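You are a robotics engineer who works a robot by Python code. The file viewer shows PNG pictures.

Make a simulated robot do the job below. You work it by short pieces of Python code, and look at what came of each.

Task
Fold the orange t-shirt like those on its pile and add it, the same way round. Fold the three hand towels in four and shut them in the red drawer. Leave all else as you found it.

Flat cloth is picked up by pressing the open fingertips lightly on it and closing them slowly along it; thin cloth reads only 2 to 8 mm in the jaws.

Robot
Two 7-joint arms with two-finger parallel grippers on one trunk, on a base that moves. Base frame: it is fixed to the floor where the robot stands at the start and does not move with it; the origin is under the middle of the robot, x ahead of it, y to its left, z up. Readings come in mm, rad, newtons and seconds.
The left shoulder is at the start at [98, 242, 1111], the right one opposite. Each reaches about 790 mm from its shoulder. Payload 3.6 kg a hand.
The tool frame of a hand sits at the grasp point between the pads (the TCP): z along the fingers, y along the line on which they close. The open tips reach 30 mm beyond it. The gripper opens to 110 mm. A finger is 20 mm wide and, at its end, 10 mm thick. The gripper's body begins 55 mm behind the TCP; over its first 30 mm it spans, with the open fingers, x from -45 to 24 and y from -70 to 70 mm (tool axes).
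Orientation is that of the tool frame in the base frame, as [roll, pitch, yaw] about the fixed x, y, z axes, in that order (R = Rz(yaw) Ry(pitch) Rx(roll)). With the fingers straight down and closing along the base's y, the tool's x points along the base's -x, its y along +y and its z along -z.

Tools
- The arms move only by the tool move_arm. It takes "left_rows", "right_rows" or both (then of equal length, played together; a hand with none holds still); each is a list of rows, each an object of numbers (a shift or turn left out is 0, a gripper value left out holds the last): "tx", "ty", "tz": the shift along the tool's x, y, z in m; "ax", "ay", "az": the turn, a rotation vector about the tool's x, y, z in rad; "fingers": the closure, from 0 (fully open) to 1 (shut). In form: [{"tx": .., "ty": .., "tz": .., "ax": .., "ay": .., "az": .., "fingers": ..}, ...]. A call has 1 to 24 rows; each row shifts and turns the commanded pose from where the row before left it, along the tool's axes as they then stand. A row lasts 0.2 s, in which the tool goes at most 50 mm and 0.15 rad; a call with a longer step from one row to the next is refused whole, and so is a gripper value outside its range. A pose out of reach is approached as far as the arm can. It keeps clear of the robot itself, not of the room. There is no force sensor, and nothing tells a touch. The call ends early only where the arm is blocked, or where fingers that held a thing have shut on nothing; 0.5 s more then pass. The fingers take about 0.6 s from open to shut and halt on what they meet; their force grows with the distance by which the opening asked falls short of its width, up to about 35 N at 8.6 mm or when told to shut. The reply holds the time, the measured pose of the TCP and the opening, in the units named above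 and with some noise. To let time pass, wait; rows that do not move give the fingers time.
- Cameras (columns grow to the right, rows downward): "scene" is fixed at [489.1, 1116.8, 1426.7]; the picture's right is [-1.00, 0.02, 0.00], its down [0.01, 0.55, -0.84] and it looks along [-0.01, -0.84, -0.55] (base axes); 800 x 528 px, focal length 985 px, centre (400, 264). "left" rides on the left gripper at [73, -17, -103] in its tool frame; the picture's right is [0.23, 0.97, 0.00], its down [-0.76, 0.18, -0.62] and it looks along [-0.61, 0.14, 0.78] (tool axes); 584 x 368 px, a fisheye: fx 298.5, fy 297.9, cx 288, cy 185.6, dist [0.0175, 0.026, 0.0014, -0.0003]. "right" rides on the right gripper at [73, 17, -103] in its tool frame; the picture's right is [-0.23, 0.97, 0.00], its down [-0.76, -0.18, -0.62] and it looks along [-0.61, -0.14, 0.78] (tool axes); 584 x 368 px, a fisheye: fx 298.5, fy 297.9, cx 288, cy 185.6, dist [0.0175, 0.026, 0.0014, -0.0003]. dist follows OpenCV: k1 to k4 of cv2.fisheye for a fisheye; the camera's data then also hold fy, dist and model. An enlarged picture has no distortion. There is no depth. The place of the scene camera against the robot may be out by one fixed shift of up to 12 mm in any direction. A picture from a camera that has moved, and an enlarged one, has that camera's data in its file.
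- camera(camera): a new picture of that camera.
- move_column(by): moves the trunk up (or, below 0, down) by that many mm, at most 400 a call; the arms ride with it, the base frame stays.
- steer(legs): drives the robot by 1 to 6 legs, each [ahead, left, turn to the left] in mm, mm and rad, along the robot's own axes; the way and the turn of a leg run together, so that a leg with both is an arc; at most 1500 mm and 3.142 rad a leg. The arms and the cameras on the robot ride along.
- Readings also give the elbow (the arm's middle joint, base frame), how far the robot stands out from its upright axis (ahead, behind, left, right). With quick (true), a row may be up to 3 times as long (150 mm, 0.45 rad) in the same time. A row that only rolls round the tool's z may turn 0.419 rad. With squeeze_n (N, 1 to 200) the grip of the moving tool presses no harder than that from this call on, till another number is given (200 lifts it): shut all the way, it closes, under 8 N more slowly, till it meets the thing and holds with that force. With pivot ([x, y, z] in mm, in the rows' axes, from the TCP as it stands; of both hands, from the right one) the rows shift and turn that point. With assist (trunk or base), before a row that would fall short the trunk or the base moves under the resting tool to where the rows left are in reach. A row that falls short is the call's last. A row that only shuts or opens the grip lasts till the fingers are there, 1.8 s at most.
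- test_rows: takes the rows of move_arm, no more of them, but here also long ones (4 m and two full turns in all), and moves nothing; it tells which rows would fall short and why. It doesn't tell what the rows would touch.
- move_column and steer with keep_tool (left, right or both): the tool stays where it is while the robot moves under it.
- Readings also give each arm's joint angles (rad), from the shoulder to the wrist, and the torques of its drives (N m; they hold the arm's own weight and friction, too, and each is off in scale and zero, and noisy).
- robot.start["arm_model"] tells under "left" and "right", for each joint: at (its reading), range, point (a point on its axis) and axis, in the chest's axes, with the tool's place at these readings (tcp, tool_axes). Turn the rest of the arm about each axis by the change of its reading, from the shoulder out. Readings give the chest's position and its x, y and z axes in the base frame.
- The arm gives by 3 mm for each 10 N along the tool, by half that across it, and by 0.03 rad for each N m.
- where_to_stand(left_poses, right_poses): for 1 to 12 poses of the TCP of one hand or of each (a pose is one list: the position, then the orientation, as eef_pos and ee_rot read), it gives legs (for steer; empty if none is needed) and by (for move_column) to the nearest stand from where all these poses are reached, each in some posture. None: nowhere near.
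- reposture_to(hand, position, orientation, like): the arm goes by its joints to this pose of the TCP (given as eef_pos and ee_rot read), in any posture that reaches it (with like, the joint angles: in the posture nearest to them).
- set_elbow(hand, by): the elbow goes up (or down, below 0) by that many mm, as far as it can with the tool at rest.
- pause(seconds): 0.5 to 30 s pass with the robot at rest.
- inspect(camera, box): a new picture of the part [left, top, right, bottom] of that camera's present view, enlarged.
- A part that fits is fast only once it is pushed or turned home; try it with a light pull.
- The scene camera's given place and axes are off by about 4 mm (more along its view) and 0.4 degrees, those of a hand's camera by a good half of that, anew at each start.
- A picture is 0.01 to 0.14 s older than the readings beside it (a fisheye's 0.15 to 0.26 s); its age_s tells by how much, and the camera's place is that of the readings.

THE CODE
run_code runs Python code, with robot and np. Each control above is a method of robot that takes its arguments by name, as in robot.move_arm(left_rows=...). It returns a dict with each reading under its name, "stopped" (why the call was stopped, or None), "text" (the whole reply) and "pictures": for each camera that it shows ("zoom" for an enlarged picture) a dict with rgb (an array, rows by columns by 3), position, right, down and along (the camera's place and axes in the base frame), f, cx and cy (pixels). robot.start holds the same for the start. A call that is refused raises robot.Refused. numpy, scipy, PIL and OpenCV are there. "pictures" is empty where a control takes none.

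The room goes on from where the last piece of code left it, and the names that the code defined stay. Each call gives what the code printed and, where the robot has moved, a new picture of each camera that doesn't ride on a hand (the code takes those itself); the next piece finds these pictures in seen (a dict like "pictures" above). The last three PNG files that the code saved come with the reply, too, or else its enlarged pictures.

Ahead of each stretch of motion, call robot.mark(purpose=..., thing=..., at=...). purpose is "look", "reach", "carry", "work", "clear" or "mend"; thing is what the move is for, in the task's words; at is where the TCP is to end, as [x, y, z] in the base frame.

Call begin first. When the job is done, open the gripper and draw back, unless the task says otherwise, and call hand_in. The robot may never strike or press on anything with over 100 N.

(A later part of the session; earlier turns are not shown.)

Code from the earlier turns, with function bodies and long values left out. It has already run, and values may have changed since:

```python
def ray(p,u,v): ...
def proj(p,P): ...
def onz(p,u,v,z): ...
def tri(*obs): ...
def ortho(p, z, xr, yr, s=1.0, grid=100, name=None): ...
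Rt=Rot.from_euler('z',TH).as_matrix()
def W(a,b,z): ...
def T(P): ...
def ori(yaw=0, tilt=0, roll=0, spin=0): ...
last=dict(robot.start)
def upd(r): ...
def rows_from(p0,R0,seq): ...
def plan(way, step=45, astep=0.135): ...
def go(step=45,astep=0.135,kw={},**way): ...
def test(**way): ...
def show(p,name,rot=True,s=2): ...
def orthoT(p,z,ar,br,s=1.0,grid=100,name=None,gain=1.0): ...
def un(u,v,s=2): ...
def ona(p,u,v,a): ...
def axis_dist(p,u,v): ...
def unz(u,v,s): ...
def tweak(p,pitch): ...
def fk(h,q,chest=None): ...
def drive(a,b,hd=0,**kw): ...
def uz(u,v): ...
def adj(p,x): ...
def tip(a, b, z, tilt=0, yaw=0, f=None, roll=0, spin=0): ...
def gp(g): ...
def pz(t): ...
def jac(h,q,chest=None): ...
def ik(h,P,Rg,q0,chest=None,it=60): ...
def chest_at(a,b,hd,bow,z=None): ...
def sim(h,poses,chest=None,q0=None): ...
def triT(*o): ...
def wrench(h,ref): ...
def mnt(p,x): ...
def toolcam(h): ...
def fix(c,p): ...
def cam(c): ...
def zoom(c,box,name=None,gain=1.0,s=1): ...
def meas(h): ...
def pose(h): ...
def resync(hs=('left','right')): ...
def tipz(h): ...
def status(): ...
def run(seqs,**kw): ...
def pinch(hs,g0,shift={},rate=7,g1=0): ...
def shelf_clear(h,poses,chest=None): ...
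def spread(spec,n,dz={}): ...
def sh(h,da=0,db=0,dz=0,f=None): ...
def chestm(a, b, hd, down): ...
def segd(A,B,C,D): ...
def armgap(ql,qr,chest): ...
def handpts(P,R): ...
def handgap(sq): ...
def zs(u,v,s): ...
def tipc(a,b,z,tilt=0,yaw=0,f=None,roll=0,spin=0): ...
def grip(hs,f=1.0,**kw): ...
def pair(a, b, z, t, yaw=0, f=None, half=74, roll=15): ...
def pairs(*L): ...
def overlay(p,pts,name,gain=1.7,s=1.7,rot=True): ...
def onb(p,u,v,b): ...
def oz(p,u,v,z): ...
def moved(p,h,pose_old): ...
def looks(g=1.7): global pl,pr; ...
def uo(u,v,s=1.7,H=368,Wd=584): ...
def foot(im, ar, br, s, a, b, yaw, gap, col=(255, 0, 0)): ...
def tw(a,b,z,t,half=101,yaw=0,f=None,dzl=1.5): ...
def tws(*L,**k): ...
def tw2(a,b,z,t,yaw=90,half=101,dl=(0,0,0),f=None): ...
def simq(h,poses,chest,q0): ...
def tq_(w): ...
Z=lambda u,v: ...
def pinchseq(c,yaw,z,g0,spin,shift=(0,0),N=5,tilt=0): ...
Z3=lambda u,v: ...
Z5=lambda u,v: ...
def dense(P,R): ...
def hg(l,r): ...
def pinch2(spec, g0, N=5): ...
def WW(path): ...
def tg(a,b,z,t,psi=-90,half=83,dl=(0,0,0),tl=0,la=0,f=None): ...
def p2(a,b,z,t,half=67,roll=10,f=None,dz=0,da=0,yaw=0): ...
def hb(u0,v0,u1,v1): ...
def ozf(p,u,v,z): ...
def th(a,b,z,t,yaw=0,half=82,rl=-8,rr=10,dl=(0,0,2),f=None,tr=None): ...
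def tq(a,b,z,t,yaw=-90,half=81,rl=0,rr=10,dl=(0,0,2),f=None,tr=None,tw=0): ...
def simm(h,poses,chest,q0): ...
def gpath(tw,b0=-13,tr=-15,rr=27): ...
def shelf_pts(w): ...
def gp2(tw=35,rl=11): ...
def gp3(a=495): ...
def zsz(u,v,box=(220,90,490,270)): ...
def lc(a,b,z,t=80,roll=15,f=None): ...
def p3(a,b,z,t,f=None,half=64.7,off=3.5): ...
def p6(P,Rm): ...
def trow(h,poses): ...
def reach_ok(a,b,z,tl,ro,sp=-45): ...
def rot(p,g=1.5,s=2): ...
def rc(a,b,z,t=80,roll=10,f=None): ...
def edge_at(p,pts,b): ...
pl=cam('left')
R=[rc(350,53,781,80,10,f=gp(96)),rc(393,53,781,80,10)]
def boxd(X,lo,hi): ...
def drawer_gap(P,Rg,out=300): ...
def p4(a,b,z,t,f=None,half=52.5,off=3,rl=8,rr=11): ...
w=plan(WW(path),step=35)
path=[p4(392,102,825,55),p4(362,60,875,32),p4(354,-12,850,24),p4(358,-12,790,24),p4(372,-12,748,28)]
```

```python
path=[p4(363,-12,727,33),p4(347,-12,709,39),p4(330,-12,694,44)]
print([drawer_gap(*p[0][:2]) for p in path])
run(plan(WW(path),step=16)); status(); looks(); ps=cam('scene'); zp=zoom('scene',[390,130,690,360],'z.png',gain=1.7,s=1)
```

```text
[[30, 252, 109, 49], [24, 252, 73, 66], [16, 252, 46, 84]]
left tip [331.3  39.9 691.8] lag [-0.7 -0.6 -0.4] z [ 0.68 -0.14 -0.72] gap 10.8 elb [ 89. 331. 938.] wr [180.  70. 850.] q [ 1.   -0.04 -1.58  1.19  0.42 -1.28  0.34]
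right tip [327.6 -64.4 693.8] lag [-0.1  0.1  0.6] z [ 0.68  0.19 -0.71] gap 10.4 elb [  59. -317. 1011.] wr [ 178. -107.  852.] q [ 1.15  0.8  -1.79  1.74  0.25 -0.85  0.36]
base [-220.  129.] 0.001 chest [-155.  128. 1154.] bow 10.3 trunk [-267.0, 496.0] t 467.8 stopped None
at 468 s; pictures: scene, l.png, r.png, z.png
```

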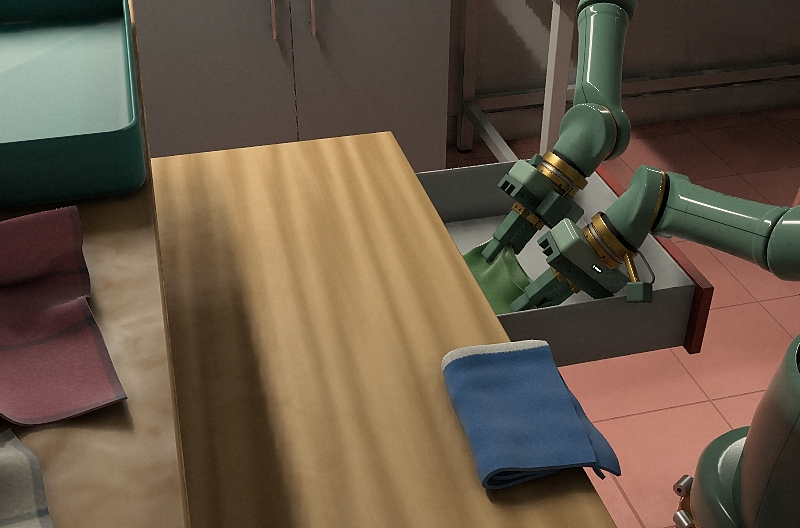

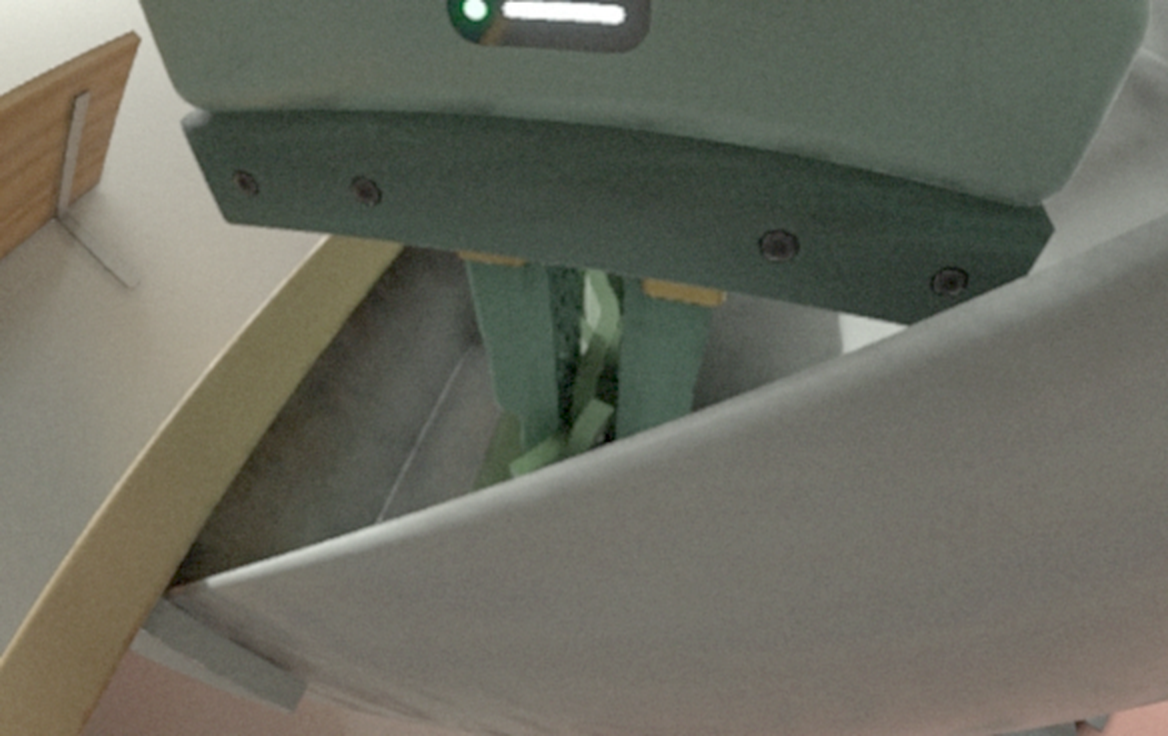

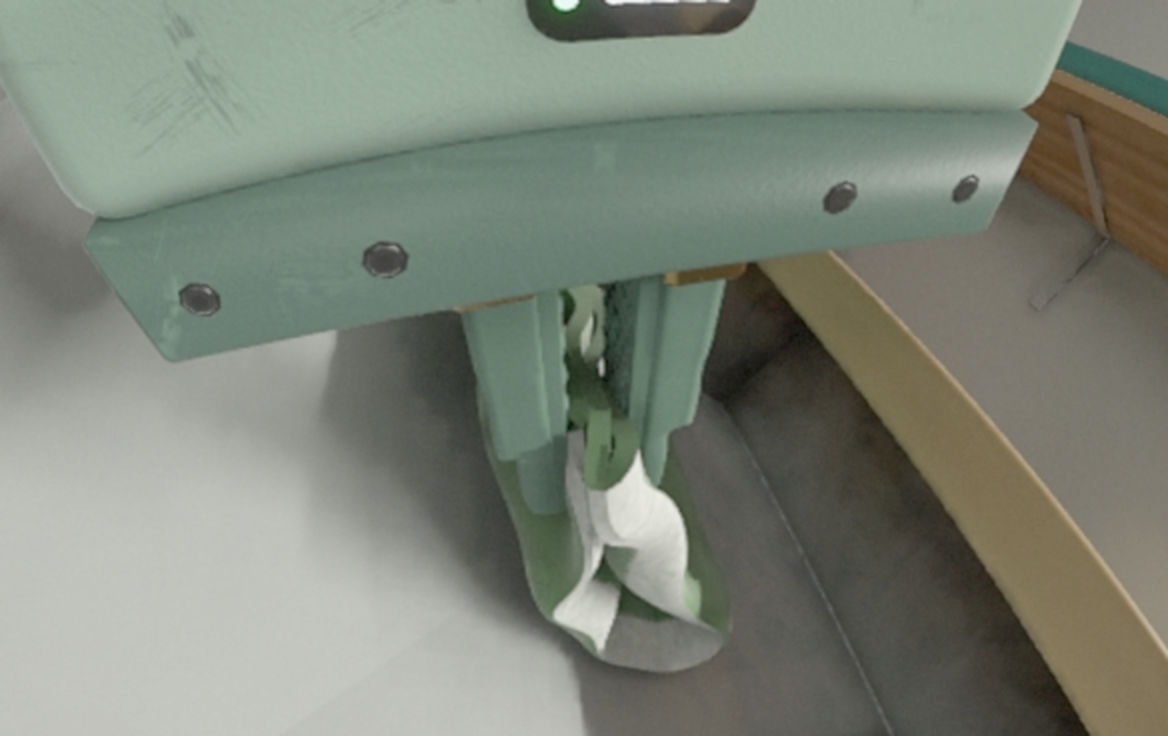

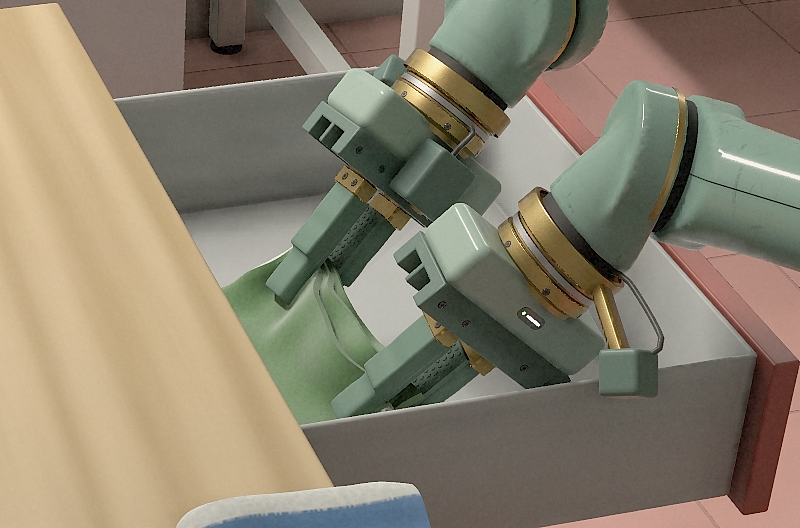

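```python
robot.mark(purpose='clear',thing='green hand towel',at=p4(310,-12,830,44)[0][0].tolist())
run(WW([p4(328,-12,696,44,f=gp(36)),p4(325,-12,698,44,f=gp(60)),p4(322,-12,700,44,f=gp(72)),p4(312,-12,701,43),p4(302,-12,704,42)]))
pr=cam('right'); show(pr,'r0.png')
run(plan(WW([p4(298,-12,740,42),p4(310,-12,830,44)]),step=[20,45]))
status(); pr=cam('right'); show(pr,'r.png'); ps=cam('scene'); zp=zoom('scene',[390,130,690,360],'z.png',gain=1.7,s=1)
```

```text
left tip [312.   40.2 828.1] lag [-0.1 -0.3 -0.3] z [ 0.69 -0.14 -0.71] gap 71.8 elb [110. 355. 960.] wr [160.  71. 986.] q [ 1.08  0.04 -1.4   1.64  0.71 -1.78  0.38]
right tip [307.6 -64.9 829.3] lag [-0.3 -0.3 -0. ] z [ 0.68  0.19 -0.71] gap 72.2 elb [  47. -358. 1079.] wr [ 157. -107.  987.] q [ 1.4   1.   -1.76  2.16  0.63 -1.12  0.27]
base [-221.  129.] 0.001 chest [-156.  128. 1154.] bow 10.3 trunk [-267.0, 496.0] t 470.7 stopped None
at 471 s; pictures: scene, r0.png, r.png, z.png
```

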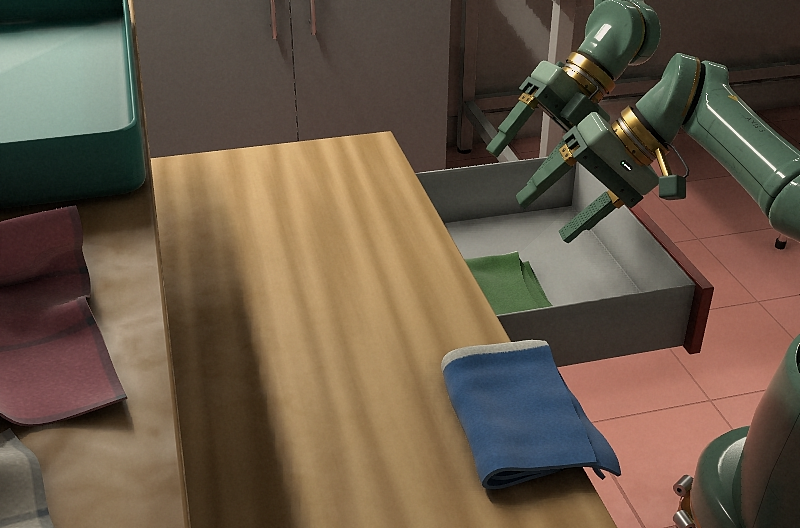

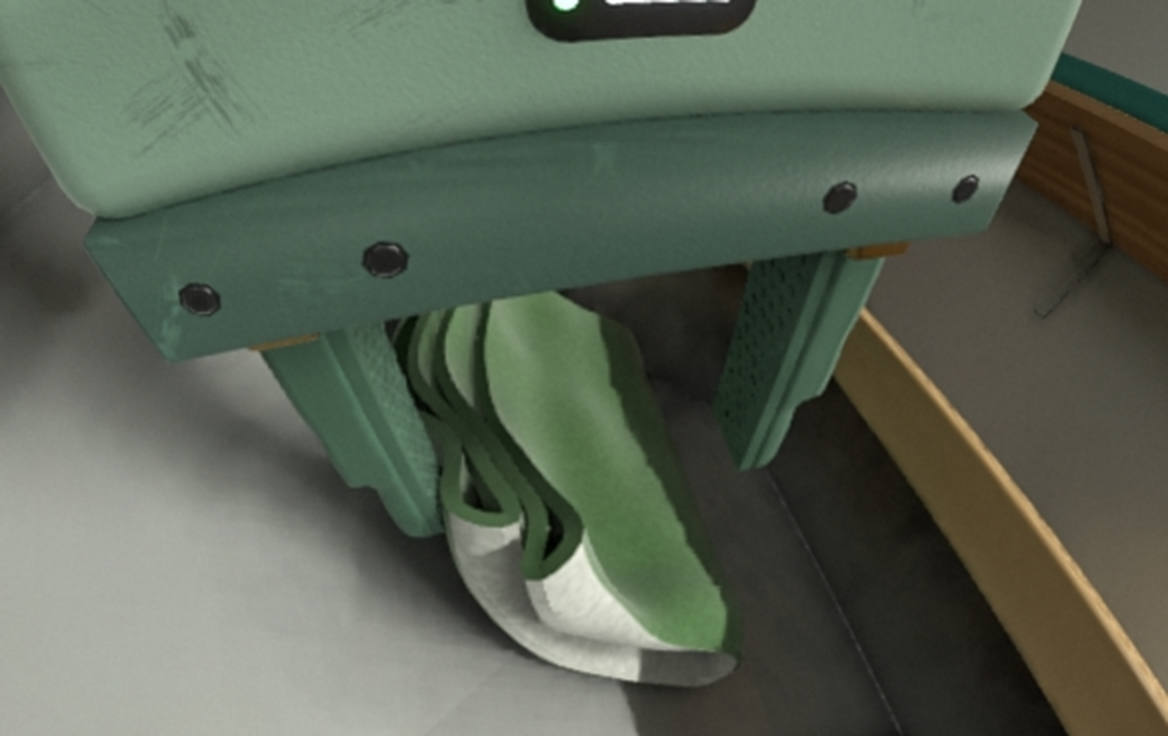

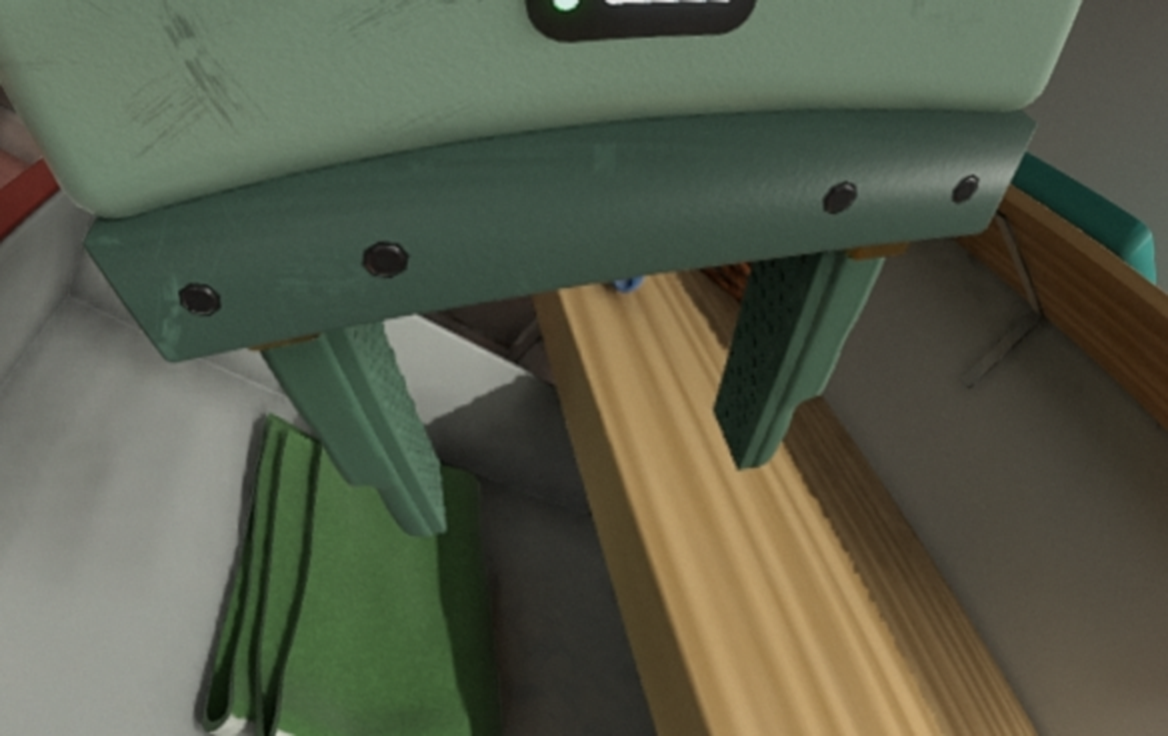

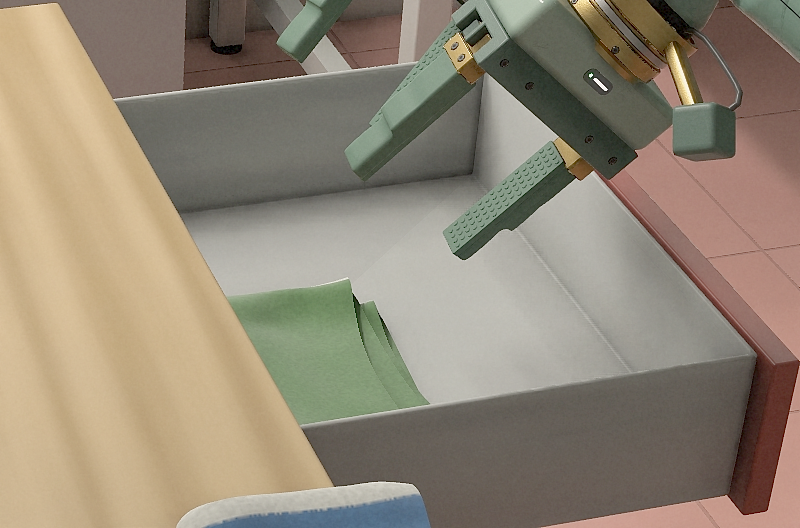

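```python
print('green corners',oz(pr,*un(272,417),662),oz(pr,*un(205,727),662),oz(pr,*un(478,478),680))
L=[lc(305,220,850,62,10,f=gp(90)),lc(325,352,788,80,10,f=gp(90))]
R=[rc(300,100,850,62,10,f=gp(90)),rc(325,235,786,80,10,f=gp(90))]
w=plan(dict(left=L,right=R),step=46); t=tq_(w); G=[hg(l,r) for l,r in zip(w['left'],w['right'])]; print(t,min(G),[min(drawer_gap(*x[:2])[:3]) for x in w['right']],[min(drawer_gap(*x[:2])[:3]) for x in w['left']])
if 'every row' in t and min(G)>25:
    robot.mark(purpose='reach',thing='blue hand towel',at=L[-1][0].tolist())
    run(w); status(); looks(); ps=cam('scene'); zp=zoom('scene',[430,320,700,510],'z.png',gain=1.7,s=1)
```

```text
green corners [263.  83. 662.] [257. -87. 662.] [390.  79. 680.]
every row is in reach 49 [108, 104, 92, 85, 58, 37, 47, 33] [90, 93, 96, 116, 127, 148, 176, 209]
left tip [325.1 352.  788.6] lag [ 0.1 -0.1  1.1] z [ 0.97 -0.17 -0.18] gap 89.8 elb [ -2. 602. 990.] wr [112. 389. 828.] q [ 0.9   0.92 -1.65  1.85 -0.62 -1.16  0.86]
right tip [324.8 234.9 785. ] lag [-0.1 -0.2 -0.6] z [ 0.97  0.18 -0.17] gap 90.2 elb [ 96. -66. 945.] wr [111. 196. 824.] q [ 1.05 -0.06 -1.88  1.3  -0.05 -1.64  0.87]
base [-221.  129.] 0.001 chest [-155.  129. 1154.] bow 10.3 trunk [-267.0, 496.0] t 473.4 stopped None
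at 473 s; pictures: scene, l.png, r.png, z.png
```

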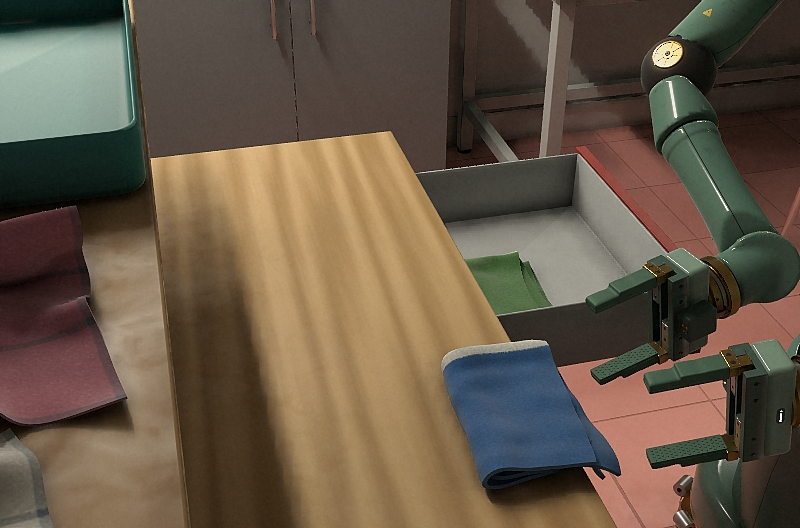

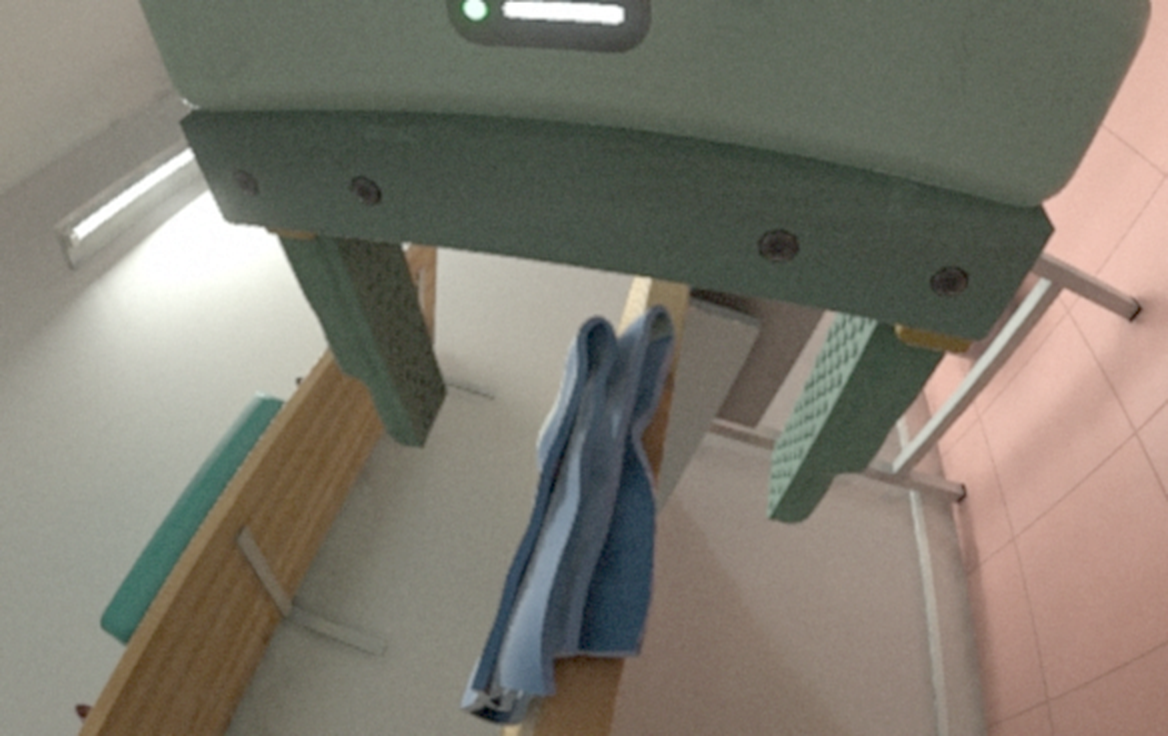

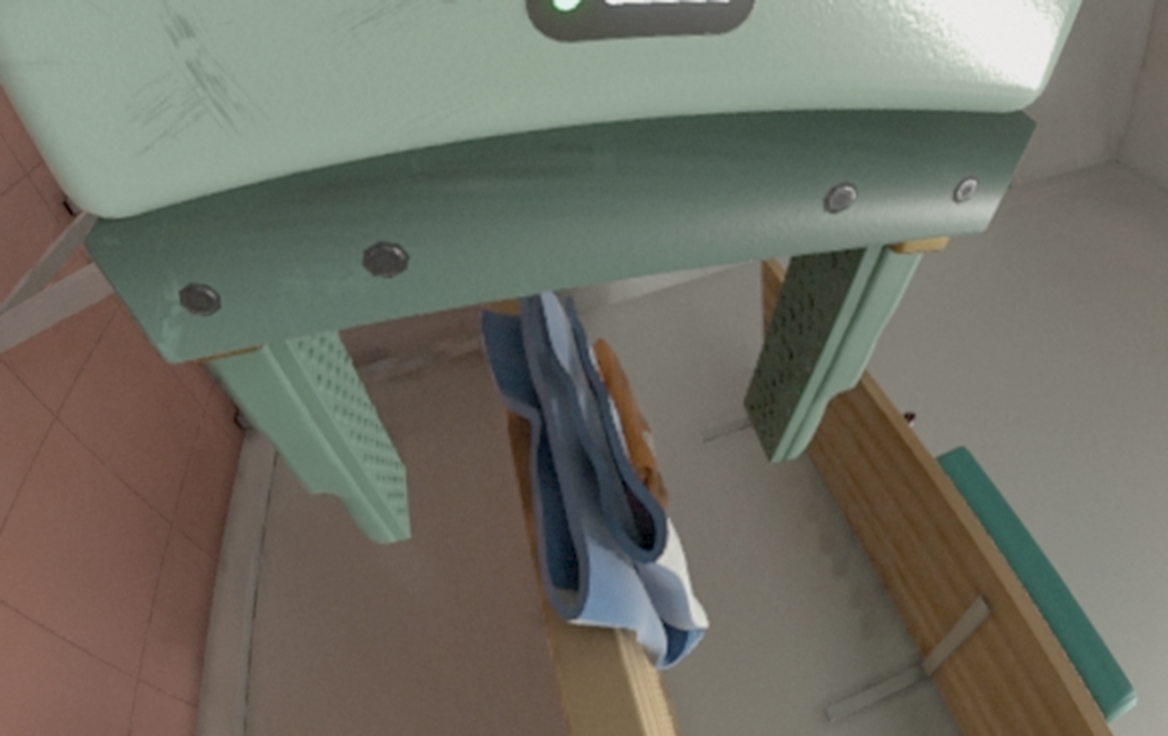

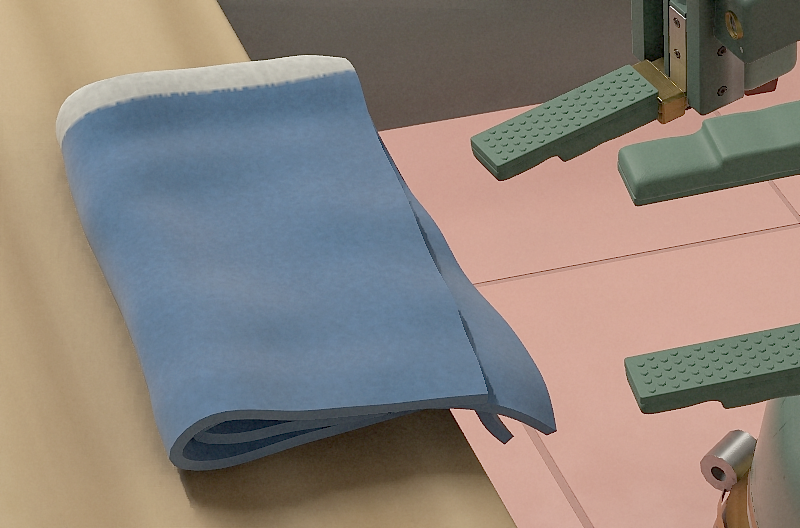

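```python
print('top free corner',triT((zp,487,395),(pl,*un(474,688))),triT((zp,487,395),(pr,*un(570,298))))
print('2nd free corner',triT((zp,556,432),(pl,*un(553,694))))
print('low free corner',triT((zp,508,441),(pl,*un(640,655))),triT((zp,508,441),(pr,*un(484,311))))
print('top fold',triT((pl,*un(597,318)),(pr,*un(648,560))),triT((zp,348,58),(pr,*un(655,555))))
print('low fold',triT((pl,*un(660,307)),(pr,*un(568,618))))
print('top edge',[oz(zp,u,v,z) for u,v,z in ((460,320,803),(435,260,804),(405,190,805),(378,133,806))])
print('far end',onb(zp,172,455,395),onb(zp,57,130,222))
```

```text
top free corner (array([401.8, 403.5, 800.6]), [3.6, 3.6]) (array([400.4, 407.3, 797.7]), [2.6, 2.6])
2nd free corner (array([375.7, 404.6, 778.3]), [3.4, 3.4])
low free corner (array([380.3, 383.8, 755.1]), [3.7, 3.7]) (array([379. , 389.3, 753.8]), [2.9, 2.9])
top fold (array([378.3, 234.2, 799.3]), [6.1, 6.1]) (array([380.3, 234. , 797.2]), [2.2, 2.2])
low fold (array([371.2, 218.9, 772. ]), [6.8, 6.8])
top edge [array([400., 377., 803.]), array([397., 349., 804.]), array([393., 314., 805.]), array([391., 284., 806.])]
far end [504. 395. 787.] [490. 222. 778.]
at 473 s; pictures: none, as the robot has not moved
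```

```python
robot.mark(purpose='reach',thing='blue hand towel',at=lc(398,362,789,80,10)[0].tolist())
L=[lc(355,362,784,82,10,f=gp(84)),lc(398,362,784,82,10,f=gp(84))]
R=[rc(355,256,787,80,10,f=gp(64)),rc(399,256,787,80,10,f=gp(64))]
run(plan(dict(left=L,right=R),step=22))
run(dict(left=[lc(398-0.3*j,362,784+3.5*j,82,10,f=gp(84-10*j)) for j in range(1,5)],right=[rc(399,256,787,80-1.5*j,10,f=gp(64-16*j)) for j in range(1,5)]))
grip(['right']); print(last['right_finger_gap'])
zoom('scene',[430,320,700,510],'z0.png',gain=1.7,s=1)
if last['right_finger_gap']>8:
    run(plan(dict(right=[rc(377,256,789,76,10)]),step=11))
status(); pl=cam('left'); show(pl,'l.png'); zp=zoom('scene',[430,320,700,510],'z.png',gain=1.7,s=1)
```

```text
9.5
left tip [395.9 361.9 797.5] lag [-0.9 -0.1 -0.2] z [ 0.98 -0.17 -0.14] gap 43.7 elb [ 30. 584. 993.] wr [181. 400. 829.] q [ 1.01  0.84 -1.64  1.63 -0.66 -1.    0.91]
right tip [377.  255.8 787.6] lag [ 0.  -0.2 -0.7] z [ 0.95  0.17 -0.25] gap 9.4 elb [109. -36. 969.] wr [167. 217. 843.] q [ 1.14 -0.15 -1.86  1.09  0.04 -1.42  0.79]
base [-221.  129.] 0.001 chest [-155.  129. 1154.] bow 10.3 trunk [-267.0, 496.0] t 478.0 stopped None
at 478 s; pictures: scene, z0.png, l.png, z.png
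```

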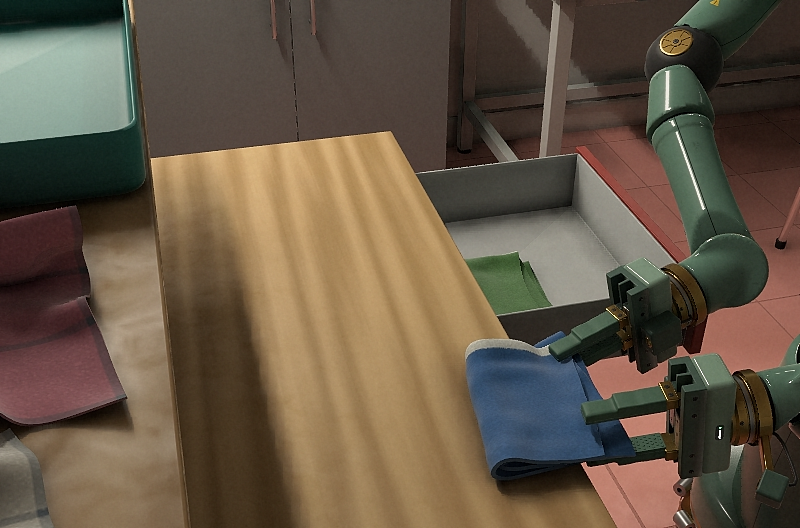

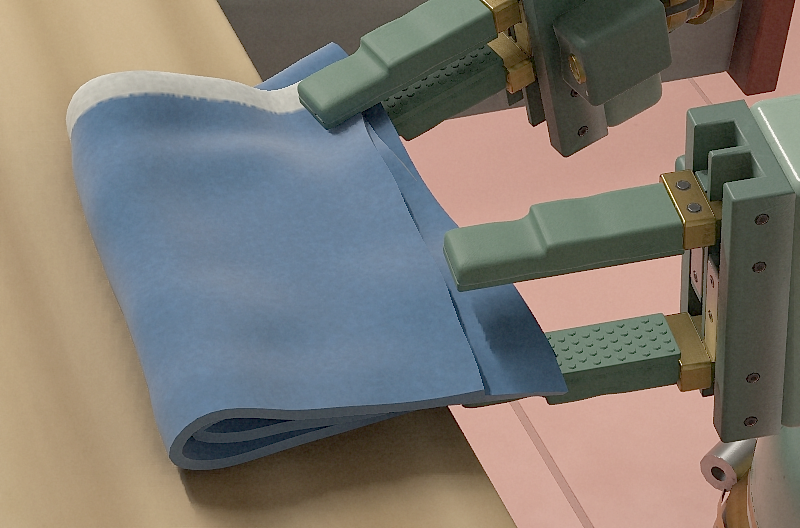

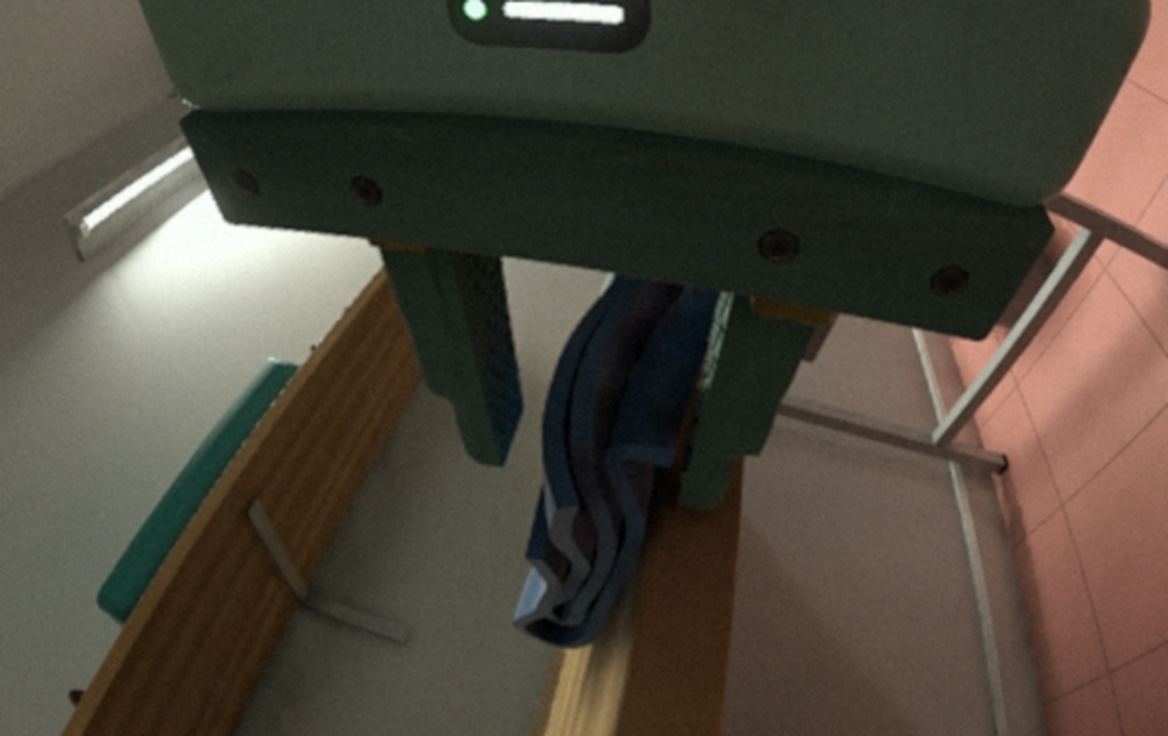

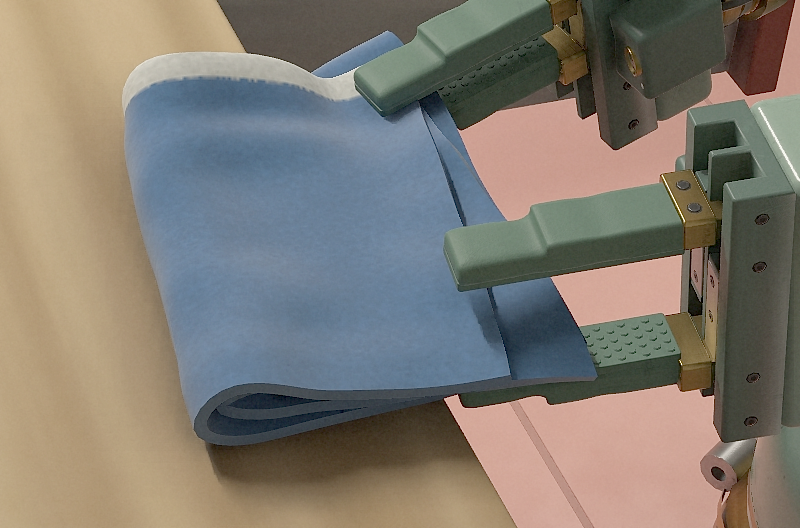

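```python
run(plan(dict(right=[tipc(375,256,789,76,yaw=7,roll=10,spin=-90)]),astep=0.05))
zoom('scene',[430,320,700,510],'z0.png',gain=1.7,s=1)
run(dict(left=[lc(397+0.25*j,360,798-2.25*j,82-1.5*j,10,f=gp(44-11*j)) for j in range(1,5)])); grip(['left'])
status(); looks(2.0); zp=zoom('scene',[430,320,700,510],'z.png',gain=1.7,s=1)
```

```text
left tip [397.  360.2 788.7] lag [-1.   0.2 -0. ] z [ 0.96 -0.17 -0.23] gap 10.6 elb [  34.  586. 1001.] wr [186. 398. 841.] q [ 1.05  0.84 -1.66  1.66 -0.52 -0.94  0.8 ]
right tip [374.8 255.8 788.9] lag [-0.2 -0.2  0.5] z [ 0.93  0.29 -0.24] gap 9.4 elb [123. -58. 981.] wr [171. 192. 844.] q [ 1.2  -0.08 -1.94  1.19 -0.   -1.32  0.81]
base [-221.  129.] 0.001 chest [-155.  129. 1154.] bow 10.3 trunk [-267.0, 496.0] t 481.6 stopped None
at 482 s; pictures: scene, l.png, r.png, z.png
```

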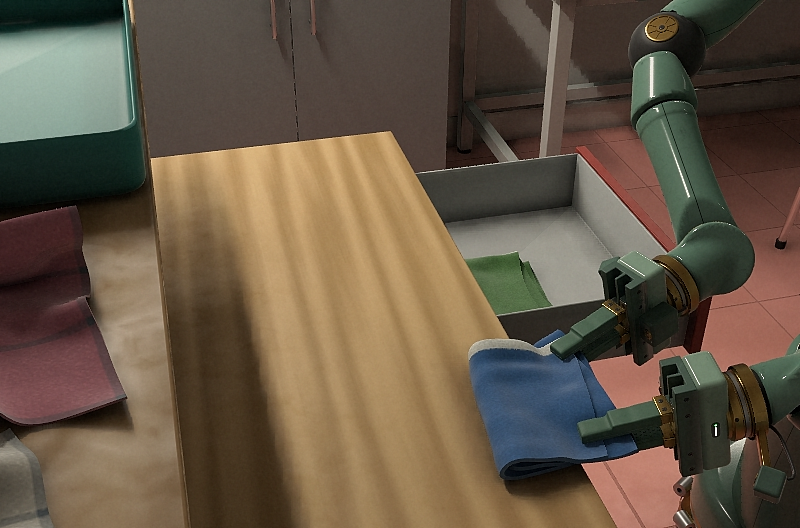

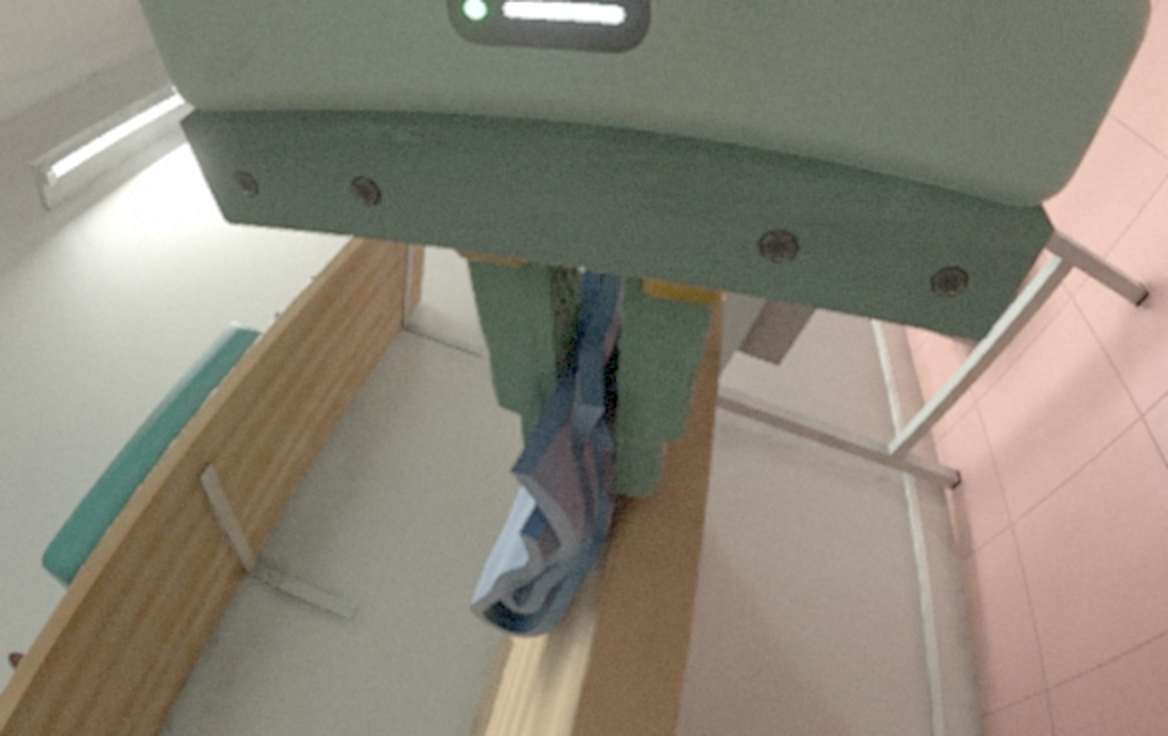

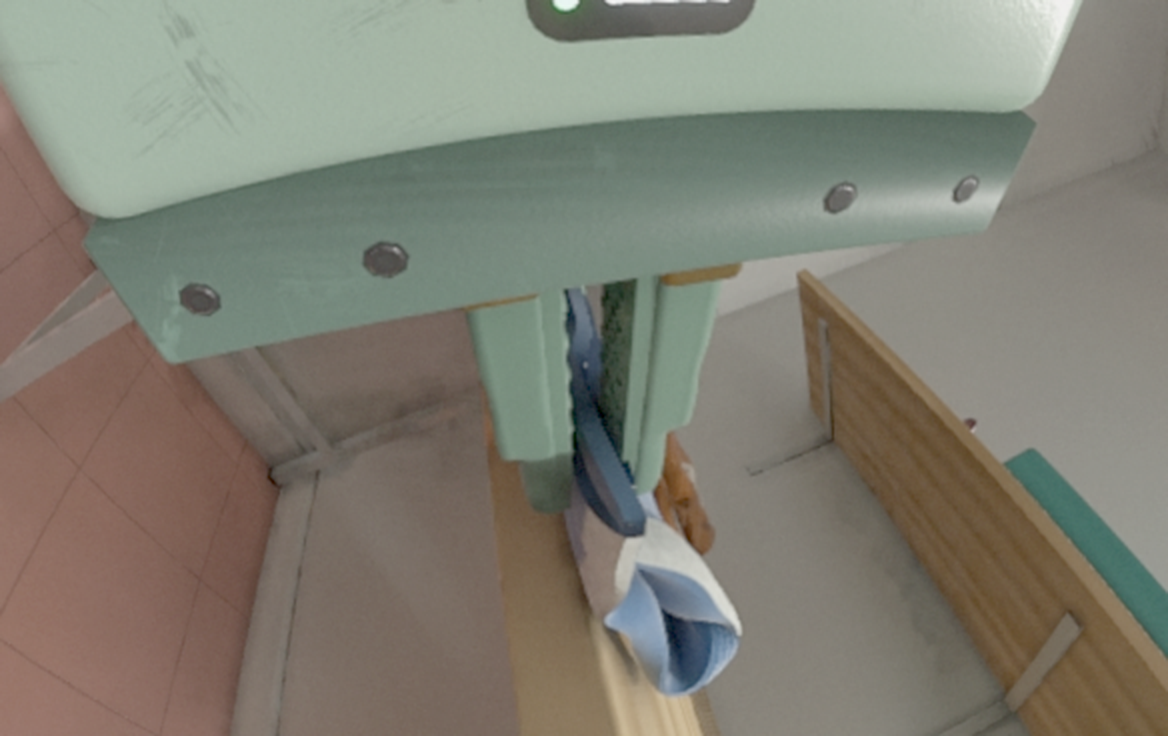

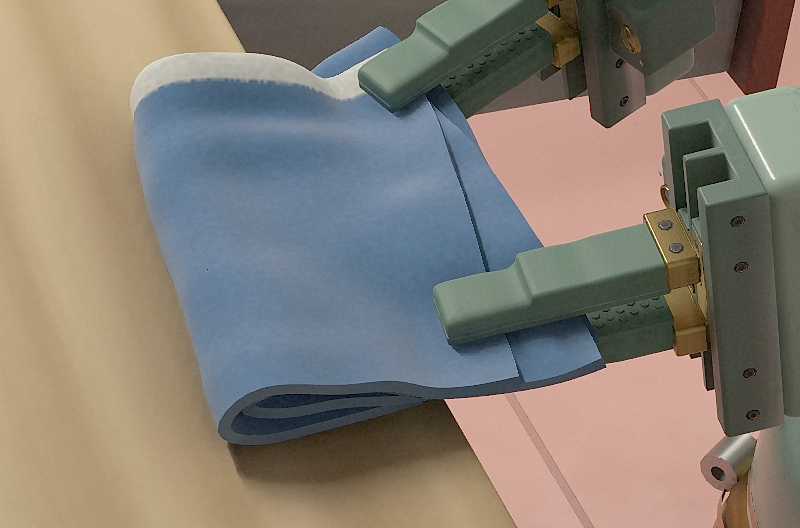

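```python
kb=dict(half=52.7,off=7.5,rl=6,rr=14)
def p5(a,b,z,t,f=None):
    l,r=p4(a,b,z-1.5,t,f=f,**kb); return (l[0],l[1],f),(r[0]+np.array([0,0,3.]),r[1],f)
path=[p5(384,304,822,60),p5(360,240,885,34),p5(335,60,885,26),p5(335,-4,850,25),p5(345,-4,778,28)]
lay=[p5(336,-4,757,33),p5(318,-4,734,39),p5(300,-4,716,44)]
rel=[p5(298,-4,718,44,f=gp(36)),p5(295,-4,720,44,f=gp(60)),p5(292,-4,722,44,f=gp(72)),p5(282,-4,723,43),p5(272,-4,726,42),p5(270,-4,760,42)]
for p in path+lay+rel: print(hg(*p),drawer_gap(*p[0][:2]),drawer_gap(*p[1][:2]))
w=plan(WW(path),step=45); print(len(w['left']),tq_(w))
```

```text
50 [216, 568, 236, 44] [110, 393, 141, 56]
50 [222, 528, 242, 110] [163, 382, 205, 125]
50 [132, 369, 201, 122] [175, 266, 206, 137]
50 [112, 297, 173, 95] [195, 208, 178, 109]
50 [61, 267, 128, 57] [164, 139, 129, 65]
50 [43, 260, 102, 66] [150, 115, 102, 74]
50 [23, 257, 62, 87] [140, 91, 62, 94]
50 [19, 257, 25, 109] [138, 77, 25, 116]
50 [19, 257, 25, 110] [138, 78, 25, 117]
50 [19, 257, 24, 113] [138, 79, 24, 119]
50 [20, 257, 23, 115] [138, 79, 23, 122]
50 [21, 257, 20, 124] [138, 81, 19, 131]
50 [23, 257, 16, 133] [138, 83, 16, 141]
50 [33, 258, 37, 131] [144, 106, 37, 141]
16 every row is in reach
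at 482 s; pictures: scene
```

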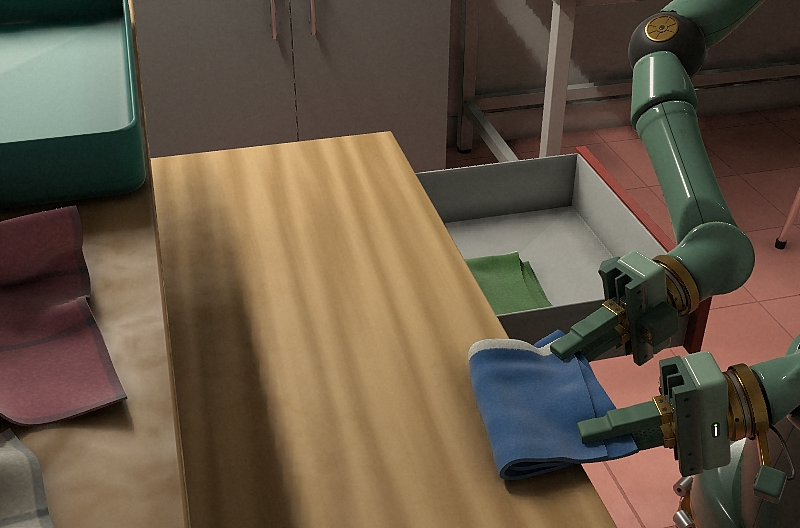

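```python
path[-1]=p5(349,-4,782,28)
robot.mark(purpose='carry',thing='blue hand towel',at=lay[-1][0][0].tolist())
run(plan(WW(path),step=45)); status(); looks(); ps=cam('scene'); zp=zoom('scene',[390,130,690,360],'z.png',gain=1.7,s=1)
```

```text
left tip [352.   47.3 774.9] lag [-0.5 -1.3  0.5] z [ 0.46 -0.11 -0.88] gap 10.4 elb [ 158.  332. 1055.] wr [249.  71. 970.] q [ 1.46 -0.04 -1.79  1.25  1.22 -1.31  0.29]
right tip [345.6 -57.2 787.8] lag [ 0.2 -0.3  1.4] z [ 0.45  0.24 -0.86] gap 9.4 elb [  70. -328. 1049.] wr [ 246. -109.  980.] q [ 1.28  0.86 -1.51  1.81  1.17 -1.07 -0.22]
base [-221.  129.] 0.001 chest [-155.  128. 1153.] bow 10.4 trunk [-267.0, 496.0] t 485.4 stopped None
at 486 s; pictures: scene, l.png, r.png, z.png
```

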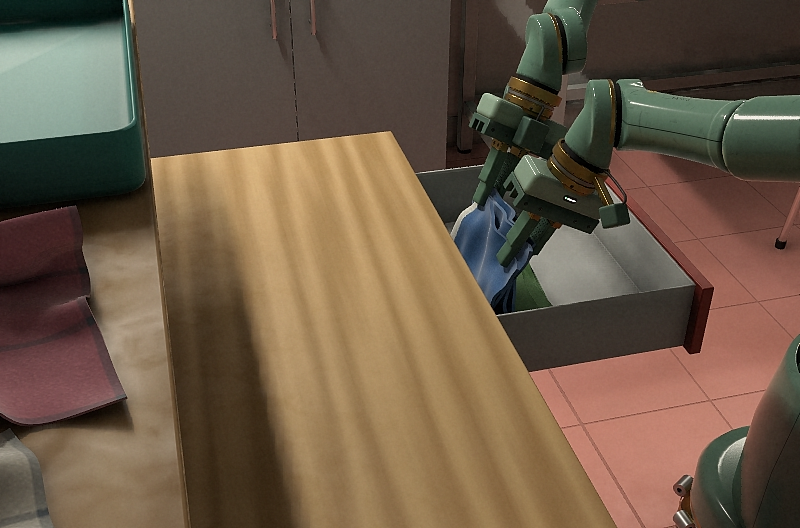

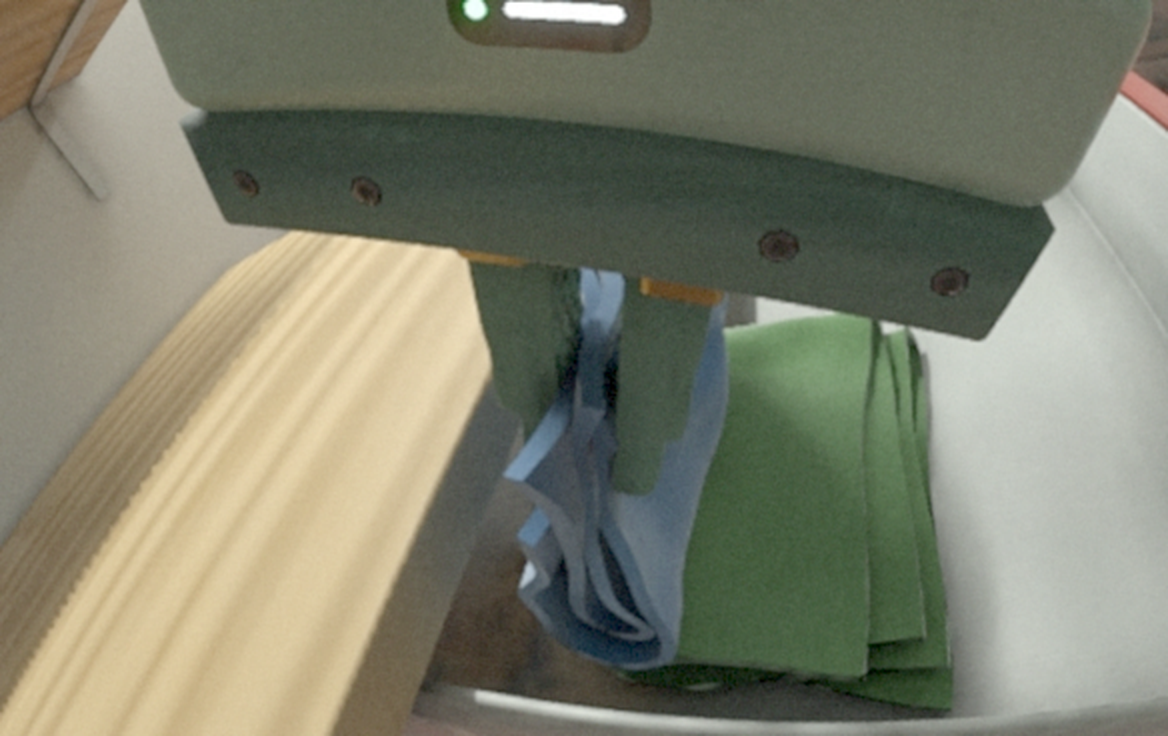

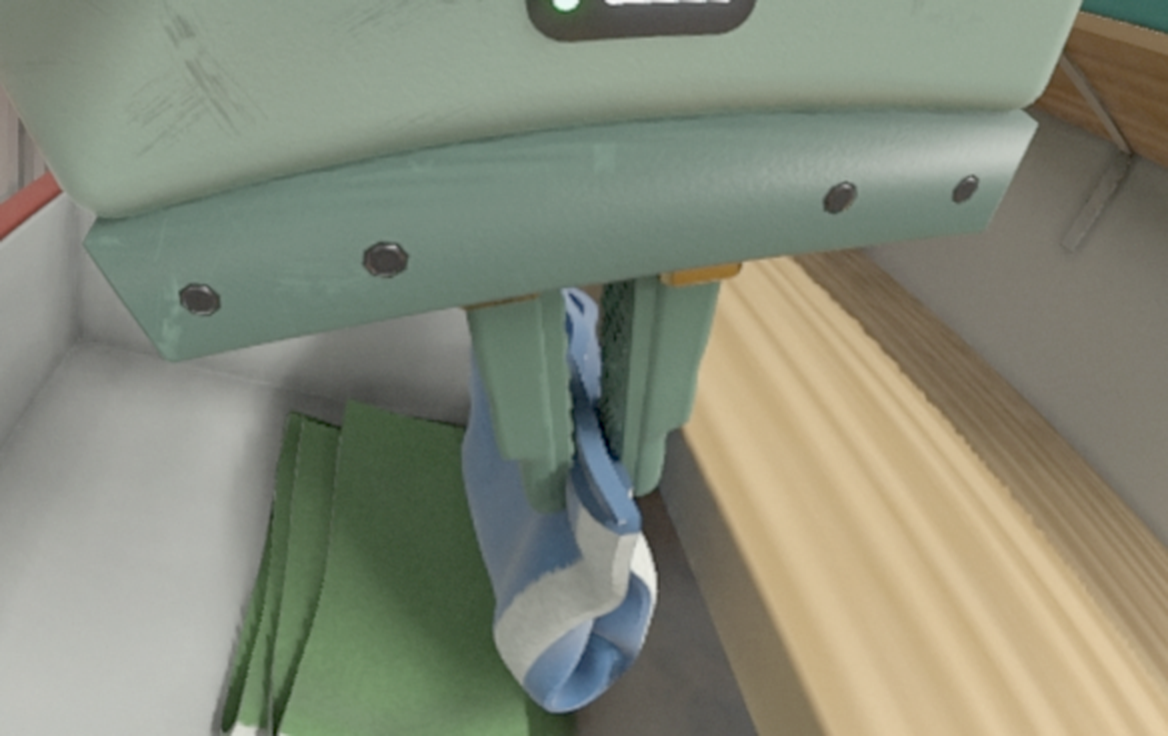

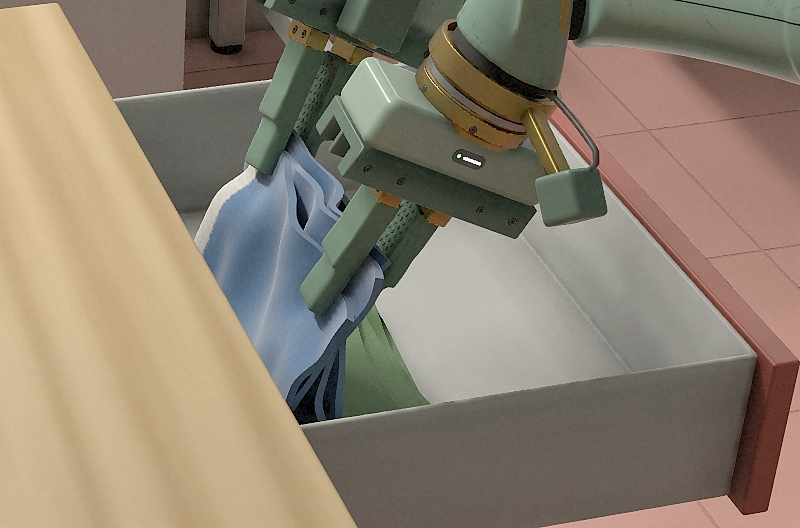

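```python
lay=[p5(338,-5,758,33),p5(320,-5,735,39),p5(301,-5,715,43)]
run(plan(WW(lay),step=16)); pr=cam('right'); show(pr,'r0.png')
robot.mark(purpose='clear',thing='blue hand towel',at=p5(280,-5,840,40)[0][0].tolist())
rel=[p5(299,-5,717,43,f=gp(36)),p5(296,-5,719,43,f=gp(60)),p5(293,-5,721,42,f=gp(74)),p5(283,-5,722,40),p5(273,-5,726,38)]
print([drawer_gap(*p[0][:2]) for p in rel])
run(WW(rel))
run(plan(WW([p5(270,-5,765,38),p5(280,-5,840,40)]),step=[20,40]))
status(); looks(); ps=cam('scene'); zp=zoom('scene',[390,130,690,360],'z.png',gain=1.7,s=1)
```

```text
[[20, 256, 27, 110], [21, 256, 26, 112], [22, 256, 28, 114], [24, 256, 26, 124], [24, 256, 24, 133]]
left tip [284.4  47.7 833.9] lag [-0.4 -0.1  0.5] z [ 0.64 -0.1  -0.76] gap 74.0 elb [ 163.  352. 1066.] wr [ 143.   70. 1003.] q [ 1.5   0.03 -1.8   1.72  1.1  -1.72  0.78]
right tip [275.  -58.3 844.7] lag [-0.1 -0.6  0.9] z [ 0.62  0.24 -0.74] gap 74.2 elb [  15. -370. 1051.] wr [ 138. -112. 1011.] q [ 1.13  1.06 -1.4   2.27  0.82 -1.22  0.09]
base [-221.  129.] 0.001 chest [-155.  128. 1154.] bow 10.3 trunk [-267.0, 496.0] t 491.7 stopped None
at 492 s; pictures: scene, l.png, r.png, z.png
```

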